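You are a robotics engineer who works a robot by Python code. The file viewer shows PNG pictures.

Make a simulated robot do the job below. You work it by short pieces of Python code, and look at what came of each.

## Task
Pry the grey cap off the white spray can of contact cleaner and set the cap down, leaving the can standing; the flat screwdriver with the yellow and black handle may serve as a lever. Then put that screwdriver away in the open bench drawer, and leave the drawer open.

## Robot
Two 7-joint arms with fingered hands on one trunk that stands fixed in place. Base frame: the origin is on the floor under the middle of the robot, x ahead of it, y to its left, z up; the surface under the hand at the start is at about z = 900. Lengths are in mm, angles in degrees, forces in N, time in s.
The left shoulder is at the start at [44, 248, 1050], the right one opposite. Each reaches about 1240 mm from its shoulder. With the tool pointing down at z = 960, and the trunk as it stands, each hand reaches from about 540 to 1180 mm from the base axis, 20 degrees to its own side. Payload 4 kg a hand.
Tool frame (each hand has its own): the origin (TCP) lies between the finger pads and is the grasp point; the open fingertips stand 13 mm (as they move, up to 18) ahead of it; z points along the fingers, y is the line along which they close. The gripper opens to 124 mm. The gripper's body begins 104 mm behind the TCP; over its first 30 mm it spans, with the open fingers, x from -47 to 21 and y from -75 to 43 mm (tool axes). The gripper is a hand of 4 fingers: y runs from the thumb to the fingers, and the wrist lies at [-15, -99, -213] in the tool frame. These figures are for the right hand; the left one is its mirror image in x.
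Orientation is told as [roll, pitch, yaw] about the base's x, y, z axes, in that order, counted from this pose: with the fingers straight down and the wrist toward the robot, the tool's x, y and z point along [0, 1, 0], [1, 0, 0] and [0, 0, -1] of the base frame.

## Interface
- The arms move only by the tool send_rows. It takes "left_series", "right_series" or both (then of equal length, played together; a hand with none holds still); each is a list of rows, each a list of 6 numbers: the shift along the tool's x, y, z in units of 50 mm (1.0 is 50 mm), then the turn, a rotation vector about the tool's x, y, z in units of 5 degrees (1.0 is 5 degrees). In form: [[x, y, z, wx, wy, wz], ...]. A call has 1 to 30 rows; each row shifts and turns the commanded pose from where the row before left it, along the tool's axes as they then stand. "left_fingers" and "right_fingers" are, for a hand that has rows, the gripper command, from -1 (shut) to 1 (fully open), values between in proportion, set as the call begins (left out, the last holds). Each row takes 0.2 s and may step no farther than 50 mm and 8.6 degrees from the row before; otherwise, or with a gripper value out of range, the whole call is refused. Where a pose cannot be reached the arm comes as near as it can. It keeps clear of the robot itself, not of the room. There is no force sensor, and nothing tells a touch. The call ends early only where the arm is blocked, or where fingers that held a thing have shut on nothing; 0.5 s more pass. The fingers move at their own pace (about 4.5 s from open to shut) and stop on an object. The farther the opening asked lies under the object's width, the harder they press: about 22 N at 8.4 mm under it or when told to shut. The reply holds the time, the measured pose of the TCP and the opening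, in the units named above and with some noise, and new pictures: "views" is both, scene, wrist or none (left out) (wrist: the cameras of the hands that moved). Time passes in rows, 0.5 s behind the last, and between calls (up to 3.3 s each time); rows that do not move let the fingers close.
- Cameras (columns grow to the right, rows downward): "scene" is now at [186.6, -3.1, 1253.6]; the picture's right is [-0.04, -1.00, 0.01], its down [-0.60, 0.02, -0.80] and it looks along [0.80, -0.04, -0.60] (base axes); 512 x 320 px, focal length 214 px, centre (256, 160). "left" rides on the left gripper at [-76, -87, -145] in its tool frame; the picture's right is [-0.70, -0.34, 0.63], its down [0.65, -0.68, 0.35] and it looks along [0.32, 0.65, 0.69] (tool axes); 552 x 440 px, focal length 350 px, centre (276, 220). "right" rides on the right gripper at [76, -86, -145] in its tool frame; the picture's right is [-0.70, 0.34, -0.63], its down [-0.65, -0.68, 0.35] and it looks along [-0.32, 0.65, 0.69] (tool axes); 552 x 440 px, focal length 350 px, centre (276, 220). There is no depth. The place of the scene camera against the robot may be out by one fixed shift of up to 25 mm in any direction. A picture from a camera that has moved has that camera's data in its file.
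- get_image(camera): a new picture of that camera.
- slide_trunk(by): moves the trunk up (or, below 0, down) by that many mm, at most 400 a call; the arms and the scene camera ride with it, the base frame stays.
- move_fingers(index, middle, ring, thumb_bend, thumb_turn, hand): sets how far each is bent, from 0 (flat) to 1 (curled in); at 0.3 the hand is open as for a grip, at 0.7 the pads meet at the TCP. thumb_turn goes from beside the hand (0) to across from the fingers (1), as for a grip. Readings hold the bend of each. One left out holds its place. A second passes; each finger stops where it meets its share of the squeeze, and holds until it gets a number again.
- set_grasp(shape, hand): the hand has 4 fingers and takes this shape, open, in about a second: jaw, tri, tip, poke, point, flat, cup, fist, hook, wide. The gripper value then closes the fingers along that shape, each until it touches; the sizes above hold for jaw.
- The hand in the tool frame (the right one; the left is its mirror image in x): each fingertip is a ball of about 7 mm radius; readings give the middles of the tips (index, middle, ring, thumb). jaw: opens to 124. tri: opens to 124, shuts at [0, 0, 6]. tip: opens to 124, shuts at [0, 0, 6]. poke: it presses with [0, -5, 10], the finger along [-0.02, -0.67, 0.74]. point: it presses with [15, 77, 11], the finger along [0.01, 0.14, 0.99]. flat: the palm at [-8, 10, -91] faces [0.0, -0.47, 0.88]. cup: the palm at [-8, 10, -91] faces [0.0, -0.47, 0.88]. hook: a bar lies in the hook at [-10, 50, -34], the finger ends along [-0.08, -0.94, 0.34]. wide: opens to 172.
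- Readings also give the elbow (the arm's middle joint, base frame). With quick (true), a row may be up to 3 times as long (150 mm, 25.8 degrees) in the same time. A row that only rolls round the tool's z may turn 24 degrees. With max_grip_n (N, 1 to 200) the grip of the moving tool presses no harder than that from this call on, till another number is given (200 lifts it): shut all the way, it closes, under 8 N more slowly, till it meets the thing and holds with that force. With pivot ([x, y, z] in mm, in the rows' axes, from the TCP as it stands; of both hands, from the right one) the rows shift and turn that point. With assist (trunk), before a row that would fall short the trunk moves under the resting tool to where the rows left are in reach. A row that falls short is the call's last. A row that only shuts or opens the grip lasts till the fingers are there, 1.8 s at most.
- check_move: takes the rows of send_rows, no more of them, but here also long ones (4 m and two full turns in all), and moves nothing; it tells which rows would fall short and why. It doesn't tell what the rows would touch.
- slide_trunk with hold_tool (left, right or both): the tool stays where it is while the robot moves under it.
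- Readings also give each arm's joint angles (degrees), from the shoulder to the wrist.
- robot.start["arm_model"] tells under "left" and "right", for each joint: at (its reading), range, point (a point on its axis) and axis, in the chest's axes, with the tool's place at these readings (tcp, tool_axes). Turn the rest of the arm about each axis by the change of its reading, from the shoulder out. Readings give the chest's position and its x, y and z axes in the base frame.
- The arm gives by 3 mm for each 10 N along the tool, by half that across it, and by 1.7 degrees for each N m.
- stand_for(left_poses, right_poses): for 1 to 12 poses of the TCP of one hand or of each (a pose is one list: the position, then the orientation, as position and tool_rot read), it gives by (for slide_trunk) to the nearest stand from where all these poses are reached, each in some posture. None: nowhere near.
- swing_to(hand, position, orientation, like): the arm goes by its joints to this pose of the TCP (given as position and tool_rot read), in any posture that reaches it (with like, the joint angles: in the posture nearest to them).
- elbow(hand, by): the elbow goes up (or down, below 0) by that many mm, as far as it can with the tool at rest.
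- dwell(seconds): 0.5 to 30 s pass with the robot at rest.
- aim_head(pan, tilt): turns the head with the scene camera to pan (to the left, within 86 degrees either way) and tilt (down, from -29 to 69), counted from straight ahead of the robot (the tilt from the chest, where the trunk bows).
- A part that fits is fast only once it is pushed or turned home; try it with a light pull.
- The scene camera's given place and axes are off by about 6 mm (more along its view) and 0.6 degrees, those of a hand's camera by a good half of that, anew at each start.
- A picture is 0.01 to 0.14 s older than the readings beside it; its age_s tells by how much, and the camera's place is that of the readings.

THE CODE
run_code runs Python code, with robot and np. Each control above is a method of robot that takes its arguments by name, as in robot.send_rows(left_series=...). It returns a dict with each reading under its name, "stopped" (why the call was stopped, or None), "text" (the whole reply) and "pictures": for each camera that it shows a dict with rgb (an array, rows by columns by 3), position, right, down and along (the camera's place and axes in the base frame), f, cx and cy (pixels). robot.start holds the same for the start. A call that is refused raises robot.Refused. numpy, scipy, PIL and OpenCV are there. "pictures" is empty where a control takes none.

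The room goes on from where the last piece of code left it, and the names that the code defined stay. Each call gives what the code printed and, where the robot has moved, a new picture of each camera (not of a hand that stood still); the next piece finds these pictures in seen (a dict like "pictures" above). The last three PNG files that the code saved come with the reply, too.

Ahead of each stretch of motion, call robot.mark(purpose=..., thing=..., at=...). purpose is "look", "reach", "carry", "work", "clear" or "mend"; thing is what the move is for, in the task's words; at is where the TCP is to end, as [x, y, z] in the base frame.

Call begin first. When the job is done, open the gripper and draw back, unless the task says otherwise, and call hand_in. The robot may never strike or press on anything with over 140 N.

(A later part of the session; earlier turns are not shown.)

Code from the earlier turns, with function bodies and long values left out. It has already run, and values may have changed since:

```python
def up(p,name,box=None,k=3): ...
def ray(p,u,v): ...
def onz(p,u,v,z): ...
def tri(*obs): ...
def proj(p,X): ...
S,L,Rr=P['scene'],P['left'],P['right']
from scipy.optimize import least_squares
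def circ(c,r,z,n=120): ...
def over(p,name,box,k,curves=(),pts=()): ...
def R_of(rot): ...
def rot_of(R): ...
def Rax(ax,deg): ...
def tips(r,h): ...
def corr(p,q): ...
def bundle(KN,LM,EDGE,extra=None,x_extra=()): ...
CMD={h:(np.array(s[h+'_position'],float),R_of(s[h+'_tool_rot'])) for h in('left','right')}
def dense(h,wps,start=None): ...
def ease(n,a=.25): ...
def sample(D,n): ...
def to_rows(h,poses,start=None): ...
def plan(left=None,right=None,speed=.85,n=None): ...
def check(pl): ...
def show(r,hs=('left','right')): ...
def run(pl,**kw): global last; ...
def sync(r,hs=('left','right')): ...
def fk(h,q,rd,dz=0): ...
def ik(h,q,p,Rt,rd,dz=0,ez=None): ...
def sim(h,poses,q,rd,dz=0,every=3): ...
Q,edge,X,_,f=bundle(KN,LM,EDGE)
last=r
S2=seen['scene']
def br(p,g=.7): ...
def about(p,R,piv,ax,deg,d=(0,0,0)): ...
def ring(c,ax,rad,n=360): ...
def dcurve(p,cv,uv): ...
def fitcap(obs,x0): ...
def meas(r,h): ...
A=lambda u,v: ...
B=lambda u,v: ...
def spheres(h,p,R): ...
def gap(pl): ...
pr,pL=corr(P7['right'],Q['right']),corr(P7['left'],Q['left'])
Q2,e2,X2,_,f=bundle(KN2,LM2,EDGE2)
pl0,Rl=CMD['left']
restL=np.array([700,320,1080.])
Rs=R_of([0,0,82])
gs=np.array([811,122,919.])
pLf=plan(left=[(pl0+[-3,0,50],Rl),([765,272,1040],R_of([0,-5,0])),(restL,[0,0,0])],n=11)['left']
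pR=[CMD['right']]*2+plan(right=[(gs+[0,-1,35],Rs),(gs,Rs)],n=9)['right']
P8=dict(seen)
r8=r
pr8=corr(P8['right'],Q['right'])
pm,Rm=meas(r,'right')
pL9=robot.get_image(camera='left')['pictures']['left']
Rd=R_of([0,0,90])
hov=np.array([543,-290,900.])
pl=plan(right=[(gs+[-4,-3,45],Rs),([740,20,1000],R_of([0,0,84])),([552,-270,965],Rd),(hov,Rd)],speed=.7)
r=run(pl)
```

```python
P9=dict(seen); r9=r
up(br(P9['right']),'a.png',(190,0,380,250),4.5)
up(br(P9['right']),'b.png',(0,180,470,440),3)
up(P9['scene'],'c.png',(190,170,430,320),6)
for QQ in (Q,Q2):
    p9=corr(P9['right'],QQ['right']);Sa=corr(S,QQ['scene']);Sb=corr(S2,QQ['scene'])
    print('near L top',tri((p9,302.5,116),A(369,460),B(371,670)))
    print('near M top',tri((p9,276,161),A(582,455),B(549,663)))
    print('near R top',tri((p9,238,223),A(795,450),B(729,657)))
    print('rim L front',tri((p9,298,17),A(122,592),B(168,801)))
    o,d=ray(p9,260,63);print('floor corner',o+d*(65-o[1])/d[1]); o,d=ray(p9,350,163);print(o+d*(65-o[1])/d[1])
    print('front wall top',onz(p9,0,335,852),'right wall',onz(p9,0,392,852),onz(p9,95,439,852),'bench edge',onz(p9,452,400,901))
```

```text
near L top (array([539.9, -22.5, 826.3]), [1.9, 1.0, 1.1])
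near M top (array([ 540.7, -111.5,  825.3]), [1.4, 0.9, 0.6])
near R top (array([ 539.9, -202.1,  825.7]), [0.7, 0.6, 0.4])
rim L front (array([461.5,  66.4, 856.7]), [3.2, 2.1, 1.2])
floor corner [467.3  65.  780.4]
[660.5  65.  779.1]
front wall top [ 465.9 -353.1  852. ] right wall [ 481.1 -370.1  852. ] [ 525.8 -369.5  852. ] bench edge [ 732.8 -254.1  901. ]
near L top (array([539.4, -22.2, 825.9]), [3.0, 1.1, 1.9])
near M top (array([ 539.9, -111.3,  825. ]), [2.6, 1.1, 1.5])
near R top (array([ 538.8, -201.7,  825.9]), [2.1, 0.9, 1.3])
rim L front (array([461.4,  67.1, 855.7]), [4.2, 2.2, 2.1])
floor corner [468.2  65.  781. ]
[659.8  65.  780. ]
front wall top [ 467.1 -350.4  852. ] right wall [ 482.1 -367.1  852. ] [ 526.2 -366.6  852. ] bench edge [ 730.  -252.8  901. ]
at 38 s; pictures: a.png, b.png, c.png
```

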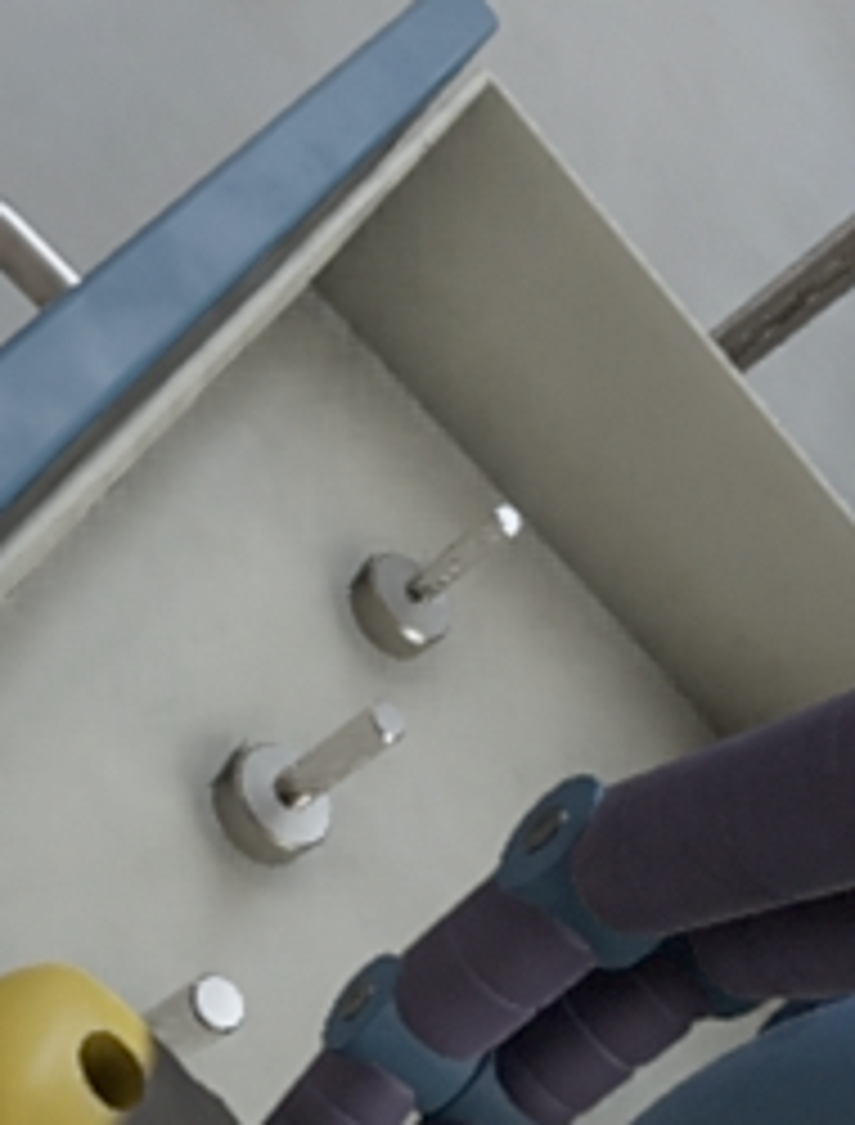

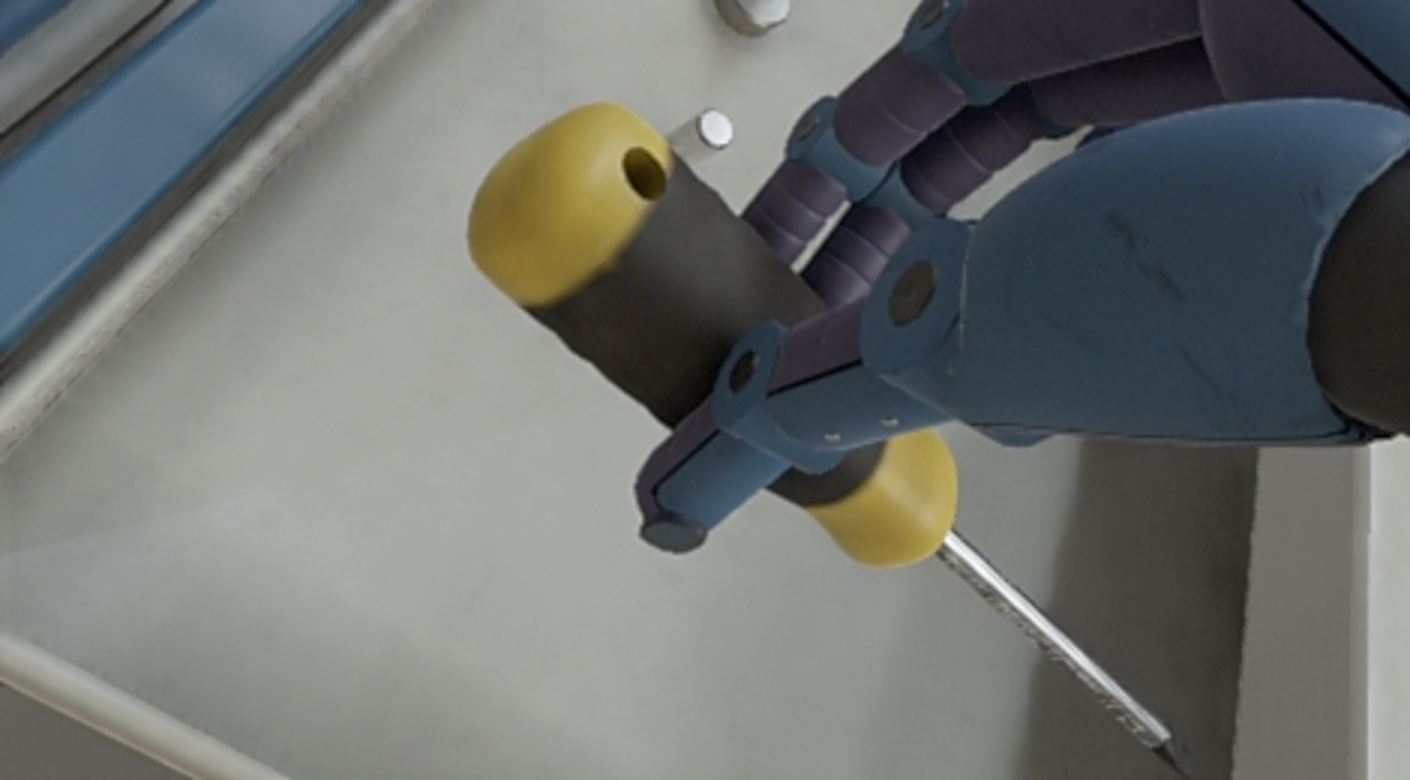

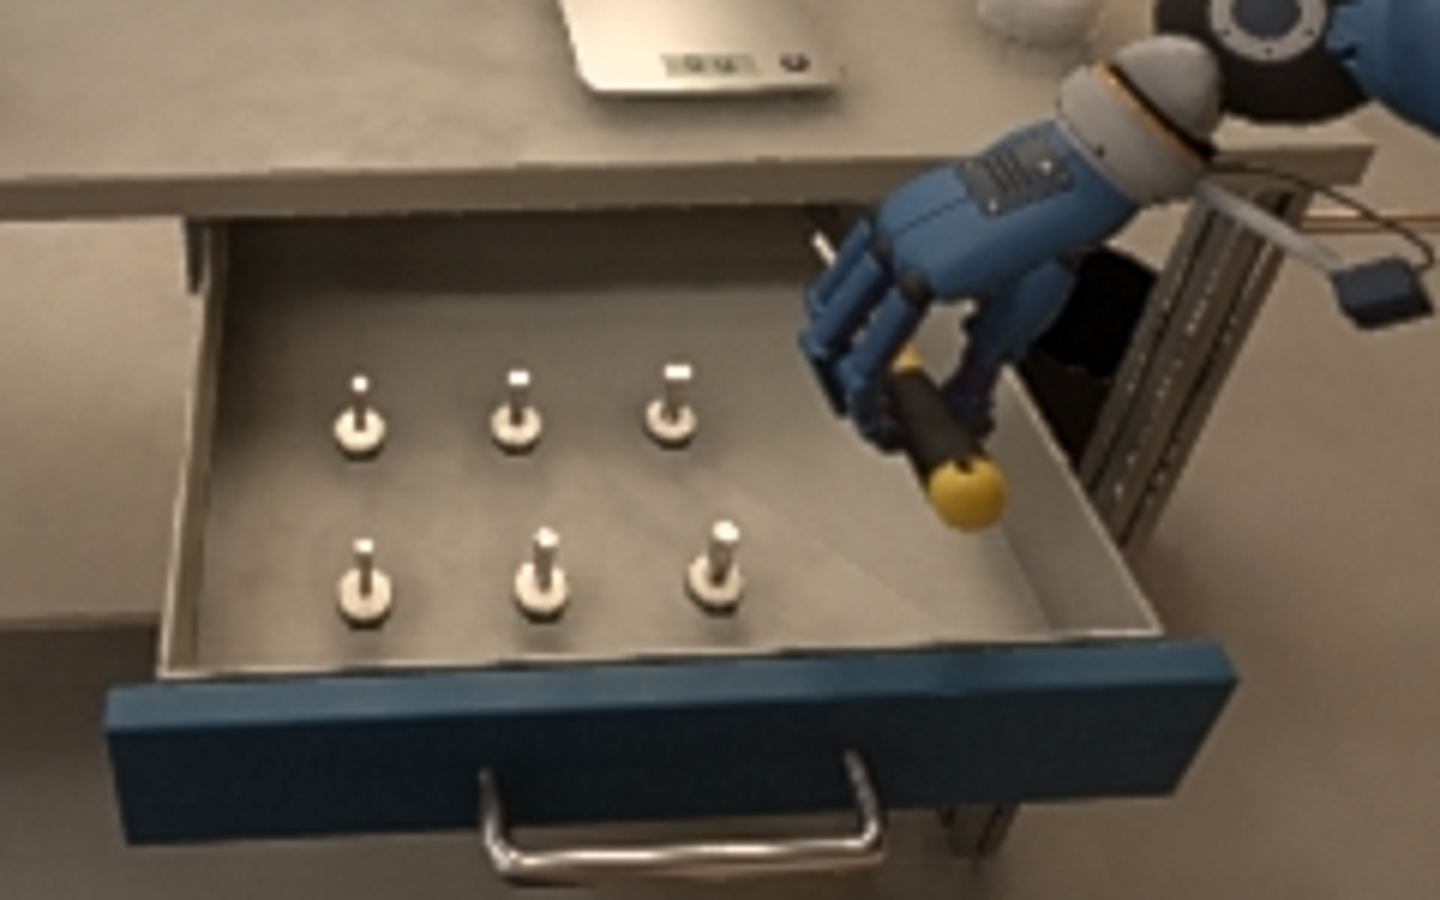

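```python
p9=corr(P9['right'],Q['right'])
uv=np.array([(213,785),(218,820),(245,855),(280,863)])/4.5+[190,0]
uv2=np.array([(247,743),(244,780),(265,830),(297,851),(328,825),(290,752)])/4.5+[190,0]
f=least_squares(lambda x:dcurve(p9,circ([x[3],-111.5],x[1],x[0]),uv)+dcurve(p9,circ([x[3],-111.5],x[1],x[2]),uv2),[780,14,790,540]);print('pin foot',f.x,f.fun)
pm,Rm=meas(r9,'right')
def intool(p,pm,Rm,u,v,y):
    o,d=ray(p,u,v);o=Rm.T@(o-pm);d=Rm.T@d;return o+d*(y-o[0])/d[0]
print('shaft end before',intool(pr8,*meas(r8,'right'),402,422,-152),'now',intool(p9,pm,Rm,387,427,-152))
Rd2=Rax([0,1,0],-4)@Rd; dn=np.array([552,-296,797.5])
pl=plan(right=[([544,-295,850],Rd2),(dn+[0,0,6],Rd2)],n=8); pl['right']+=[(dn+[0,0,z],Rd2) for z in(3.5,1.5,0)]
check(pl)
robot.mark(purpose='carry',thing='flat screwdriver into the open bench drawer',at=[float(v) for v in dn])
r=run(pl)
```

```text
pin foot [778.6  13.6 789.1 540.7] [0.2 0.1 0.1 0.3 1.2 1.4 0.2 1.  0.3 0.7]
shaft end before [-152.     5.1   14.3] now [-152.     0.6   24.6]
{'right': 11} every row is in reach
right fingertips at the last pose, as now bent (base frame): [[544.0, -273.0, 792.0], [561.0, -273.0, 794.0], [577.0, -278.0, 800.0], [553.0, -318.0, 790.0]]
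t 40.4 stopped None
left [700.7, 317.2, 1082.9] [0.1, 0.1, 0.2] w 80.4 err [ 0.7 -2.8  2.9] [0.1 0.1 0.2]
   bend [0.44, 0.44, 0.44, 0.45, 0.99] tips [[-8.2, 48.7, 5.3], [8.8, 47.1, 5.8], [25.8, 48.9, -0.6], [0.0, -47.7, 4.8]] q [74.2, 57.7, -53.0, 115.8, 60.5, -90.0, 48.9] elbow [316.9, 671.8, 1111.6]
right [551.4, -297.7, 798.1] [-4.0, -0.1, 89.9] w 30.4 err [-0.6 -1.7  0.6] [ 0.1 -0.  -0.1]
   bend [0.59, 0.59, 0.63, 0.61, 1.0] tips [[8.5, 24.2, 5.1], [-9.9, 23.6, 5.0], [-25.7, 19.1, 0.1], [-1.4, -20.1, 8.4]] q [103.6, 67.6, -124.2, 118.7, -66.4, 38.8, 120.1] elbow [244.1, -718.6, 1205.9]
at 40 s; pictures: scene, right
```

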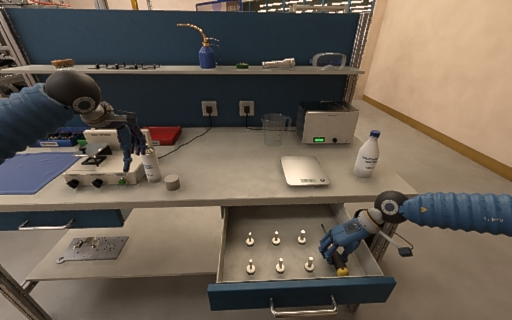

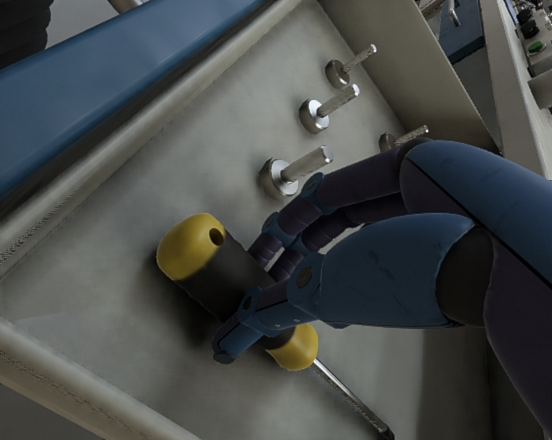

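```python
P10=dict(seen); r10=r
p10=corr(P10['right'],Q['right'])
for a_,b_ in(((302.5,116),(373.5,48.5)),((276,161),(355,90.5)),((238,223),(326.5,154))): print(tri((p9,*a_),(p10,*b_)))
over(br(p10),'a.png',(240,30,400,220),6,[circ([540.3,y],13.6,z) for y in(-202,-111.5,-22) for z in(778.6,789)])
```

```text
(array([542.4, -18.5, 825.2]), [0.2, 0.2])
(array([ 542.6, -108.7,  823.9]), [0.2, 0.2])
(array([ 541.9, -199.8,  823.2]), [0.6, 0.6])
at 40 s; pictures: a.png
```

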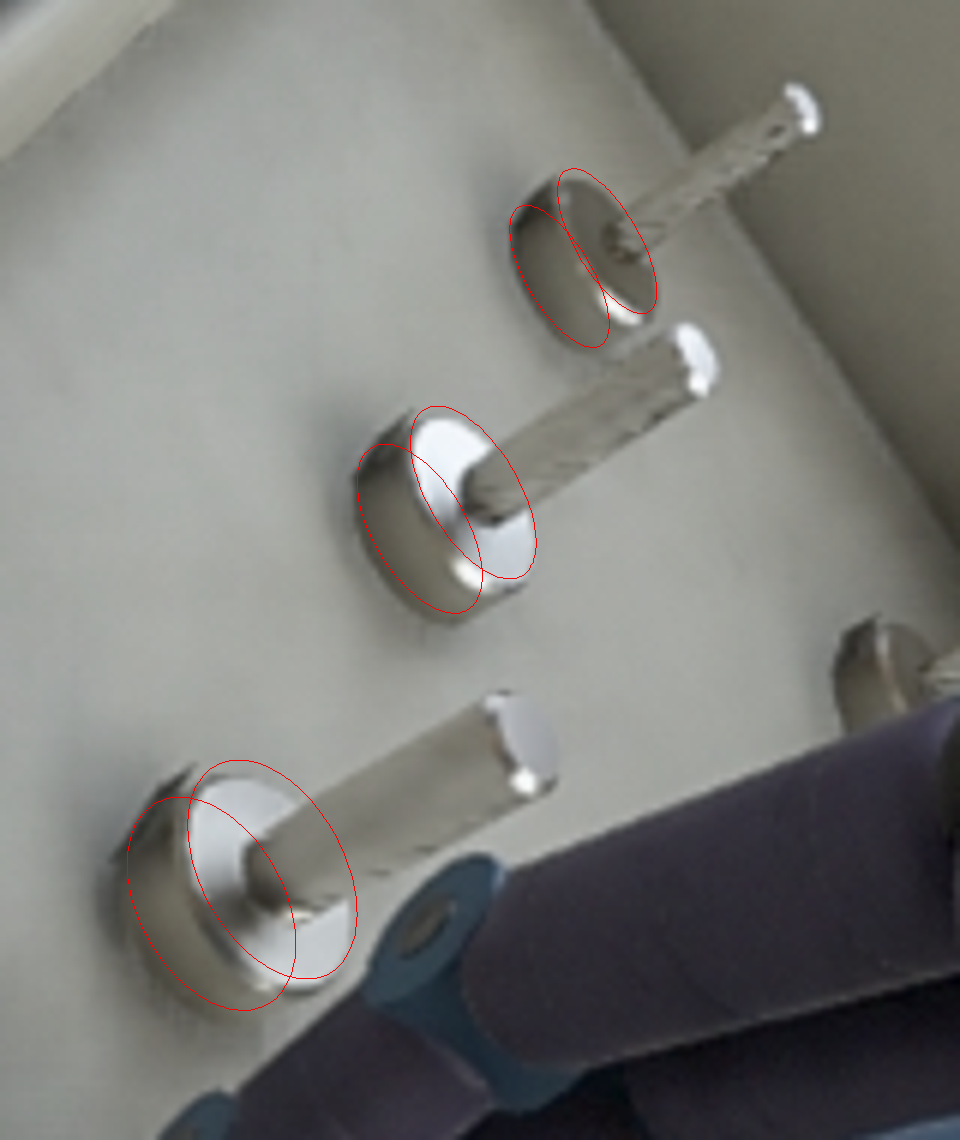

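```python
robot.mark(purpose='carry',thing='flat screwdriver into the open bench drawer',at=[float(v) for v in dn-[0,0,4.5]])
r=run({'right':[(dn-[0,0,z],Rd2) for z in(2,3.5,4.5)]})
```

```text
t 41.3 stopped None
left [700.4, 317.2, 1082.5] [0.1, 0.1, 0.2] w 80.4 err [ 0.4 -2.8  2.5] [0.1 0.1 0.2]
   bend [0.44, 0.44, 0.44, 0.45, 0.99] tips [[-8.2, 48.7, 5.3], [8.8, 47.1, 5.8], [25.8, 48.9, -0.6], [0.0, -47.7, 4.8]] q [73.9, 57.7, -53.1, 115.8, 60.4, -89.8, 48.9] elbow [314.6, 670.6, 1113.9]
right [551.7, -296.2, 796.0] [-4.1, -0.2, 89.8] w 30.6 err [-0.3 -0.2  3. ] [ 0.2 -0.1 -0.2]
   bend [0.59, 0.6, 0.63, 0.61, 1.0] tips [[7.8, 22.6, 5.2], [-10.4, 23.1, 4.5], [-26.4, 18.8, -0.1], [-0.7, -21.1, 8.3]] q [103.7, 67.3, -125.1, 118.5, -66.1, 38.0, 119.6] elbow [247.5, -716.7, 1210.3]
at 41 s; pictures: scene
```

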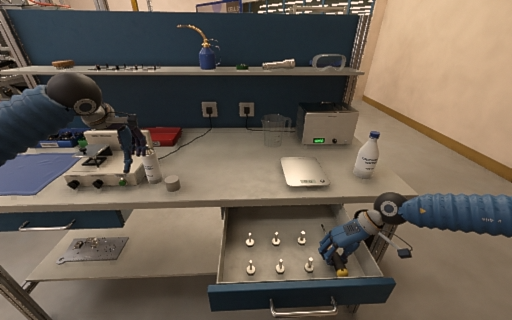

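```python
restR=np.array([545,-300,1030.])
robot.mark(purpose='clear',thing='flat screwdriver',at=[float(v) for v in restR])
r=run({'right':[CMD['right']]},right_fingers=-0.1,views='wrist')
up(br(r['pictures']['right']),'a.png',k=2)
assert r['right_gripper_width']>48
r=run(plan(right=[([551,-294,870],Rd2),(restR,Rd)],n=10),right_fingers=0.25)
up(br(robot.get_image(camera='scene')['pictures']['scene']),'b.png',(40,100,440,320),4)
```

```text
t 42.6 stopped None
left [700.7, 317.2, 1083.0] [0.1, 0.0, 0.2] w 80.4 err [ 0.7 -2.8  3. ] [0.1 0.  0.2]
   bend [0.44, 0.44, 0.44, 0.45, 0.99] tips [[-8.2, 48.7, 5.3], [8.8, 47.1, 5.8], [25.8, 48.9, -0.6], [0.0, -47.7, 4.8]] q [73.9, 57.7, -53.1, 115.8, 60.4, -89.8, 48.9] elbow [314.6, 670.6, 1113.9]
right [551.0, -297.1, 794.3] [-4.0, -0.2, 89.9] w 56.1 err [-1.  -1.1  1.3] [ 0.2 -0.  -0.1]
   bend [0.52, 0.52, 0.52, 0.52, 1.0] tips [[8.4, 35.3, 4.2], [-8.9, 34.9, 5.1], [-26.0, 35.8, 0.6], [0.4, -36.3, 6.1]] q [103.7, 67.2, -125.2, 118.5, -66.3, 38.0, 119.6] elbow [249.1, -714.5, 1212.9]
t 45.1 stopped None
left [700.9, 317.1, 1082.8] [0.1, 0.1, 0.2] w 80.4 err [ 0.9 -2.9  2.8] [0.1 0.1 0.2]
   bend [0.44, 0.44, 0.44, 0.45, 0.99] tips [[-8.2, 48.7, 5.3], [8.8, 47.1, 5.8], [25.8, 48.9, -0.6], [0.0, -47.7, 4.8]] q [74.0, 57.7, -53.1, 115.7, 60.4, -89.8, 48.9] elbow [314.6, 670.6, 1113.9]
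right [543.4, -302.3, 1031.1] [-0.2, -0.2, 89.9] w 77.3 err [-1.6 -2.3  1.1] [ 0.2 -0.2 -0.1]
   bend [0.45, 0.45, 0.45, 0.45, 0.99] tips [[8.1, 46.5, 3.9], [-9.5, 45.9, 4.9], [-26.4, 45.9, -0.6], [-0.2, -47.0, 3.5]] q [121.4, 71.0, -116.0, 120.8, -53.7, 60.4, 129.0] elbow [200.7, -730.4, 1269.5]
at 45 s; pictures: scene, right, a.png, b.png
```

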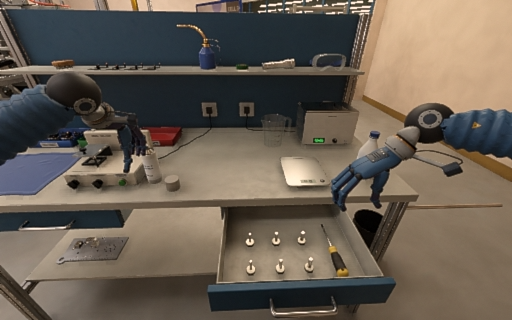

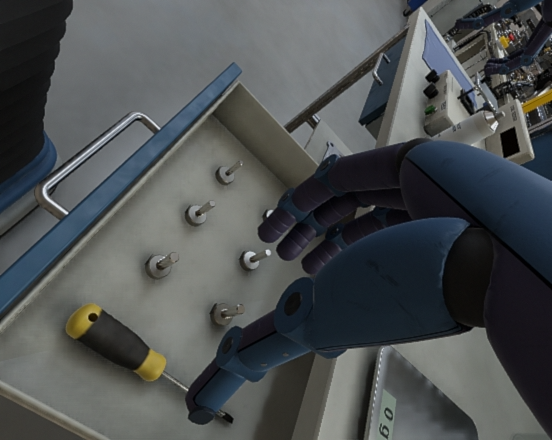

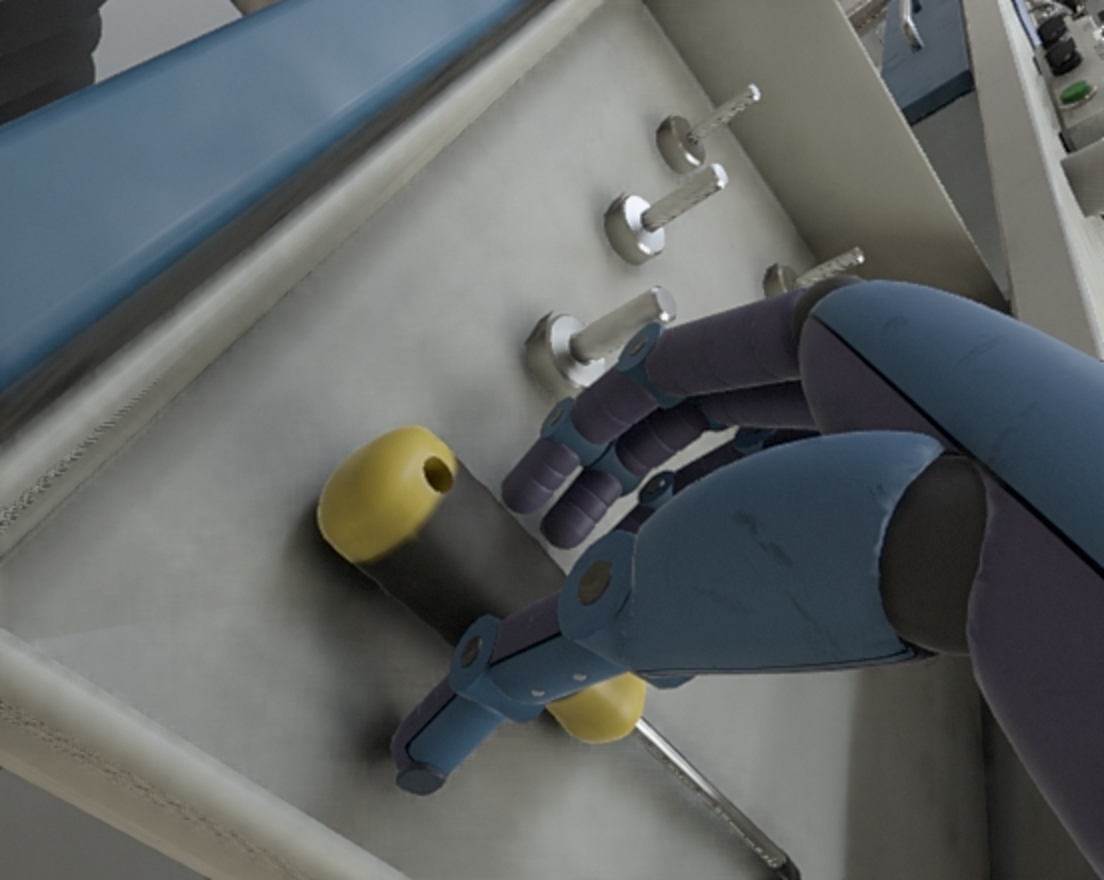

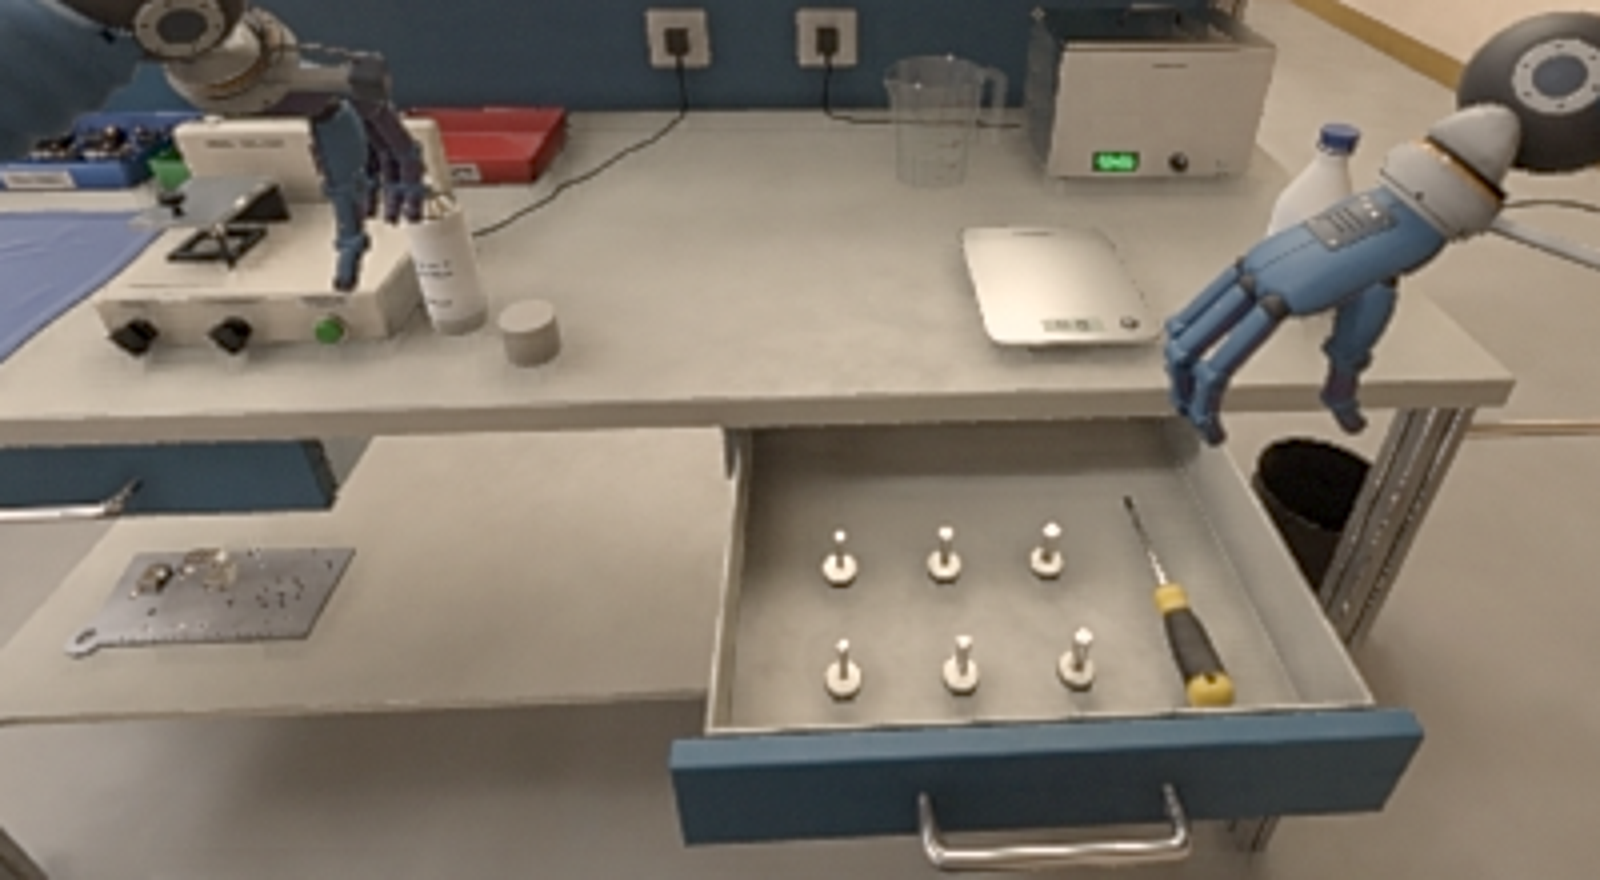

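Request:
hand_in()

```text
Handed in.
```

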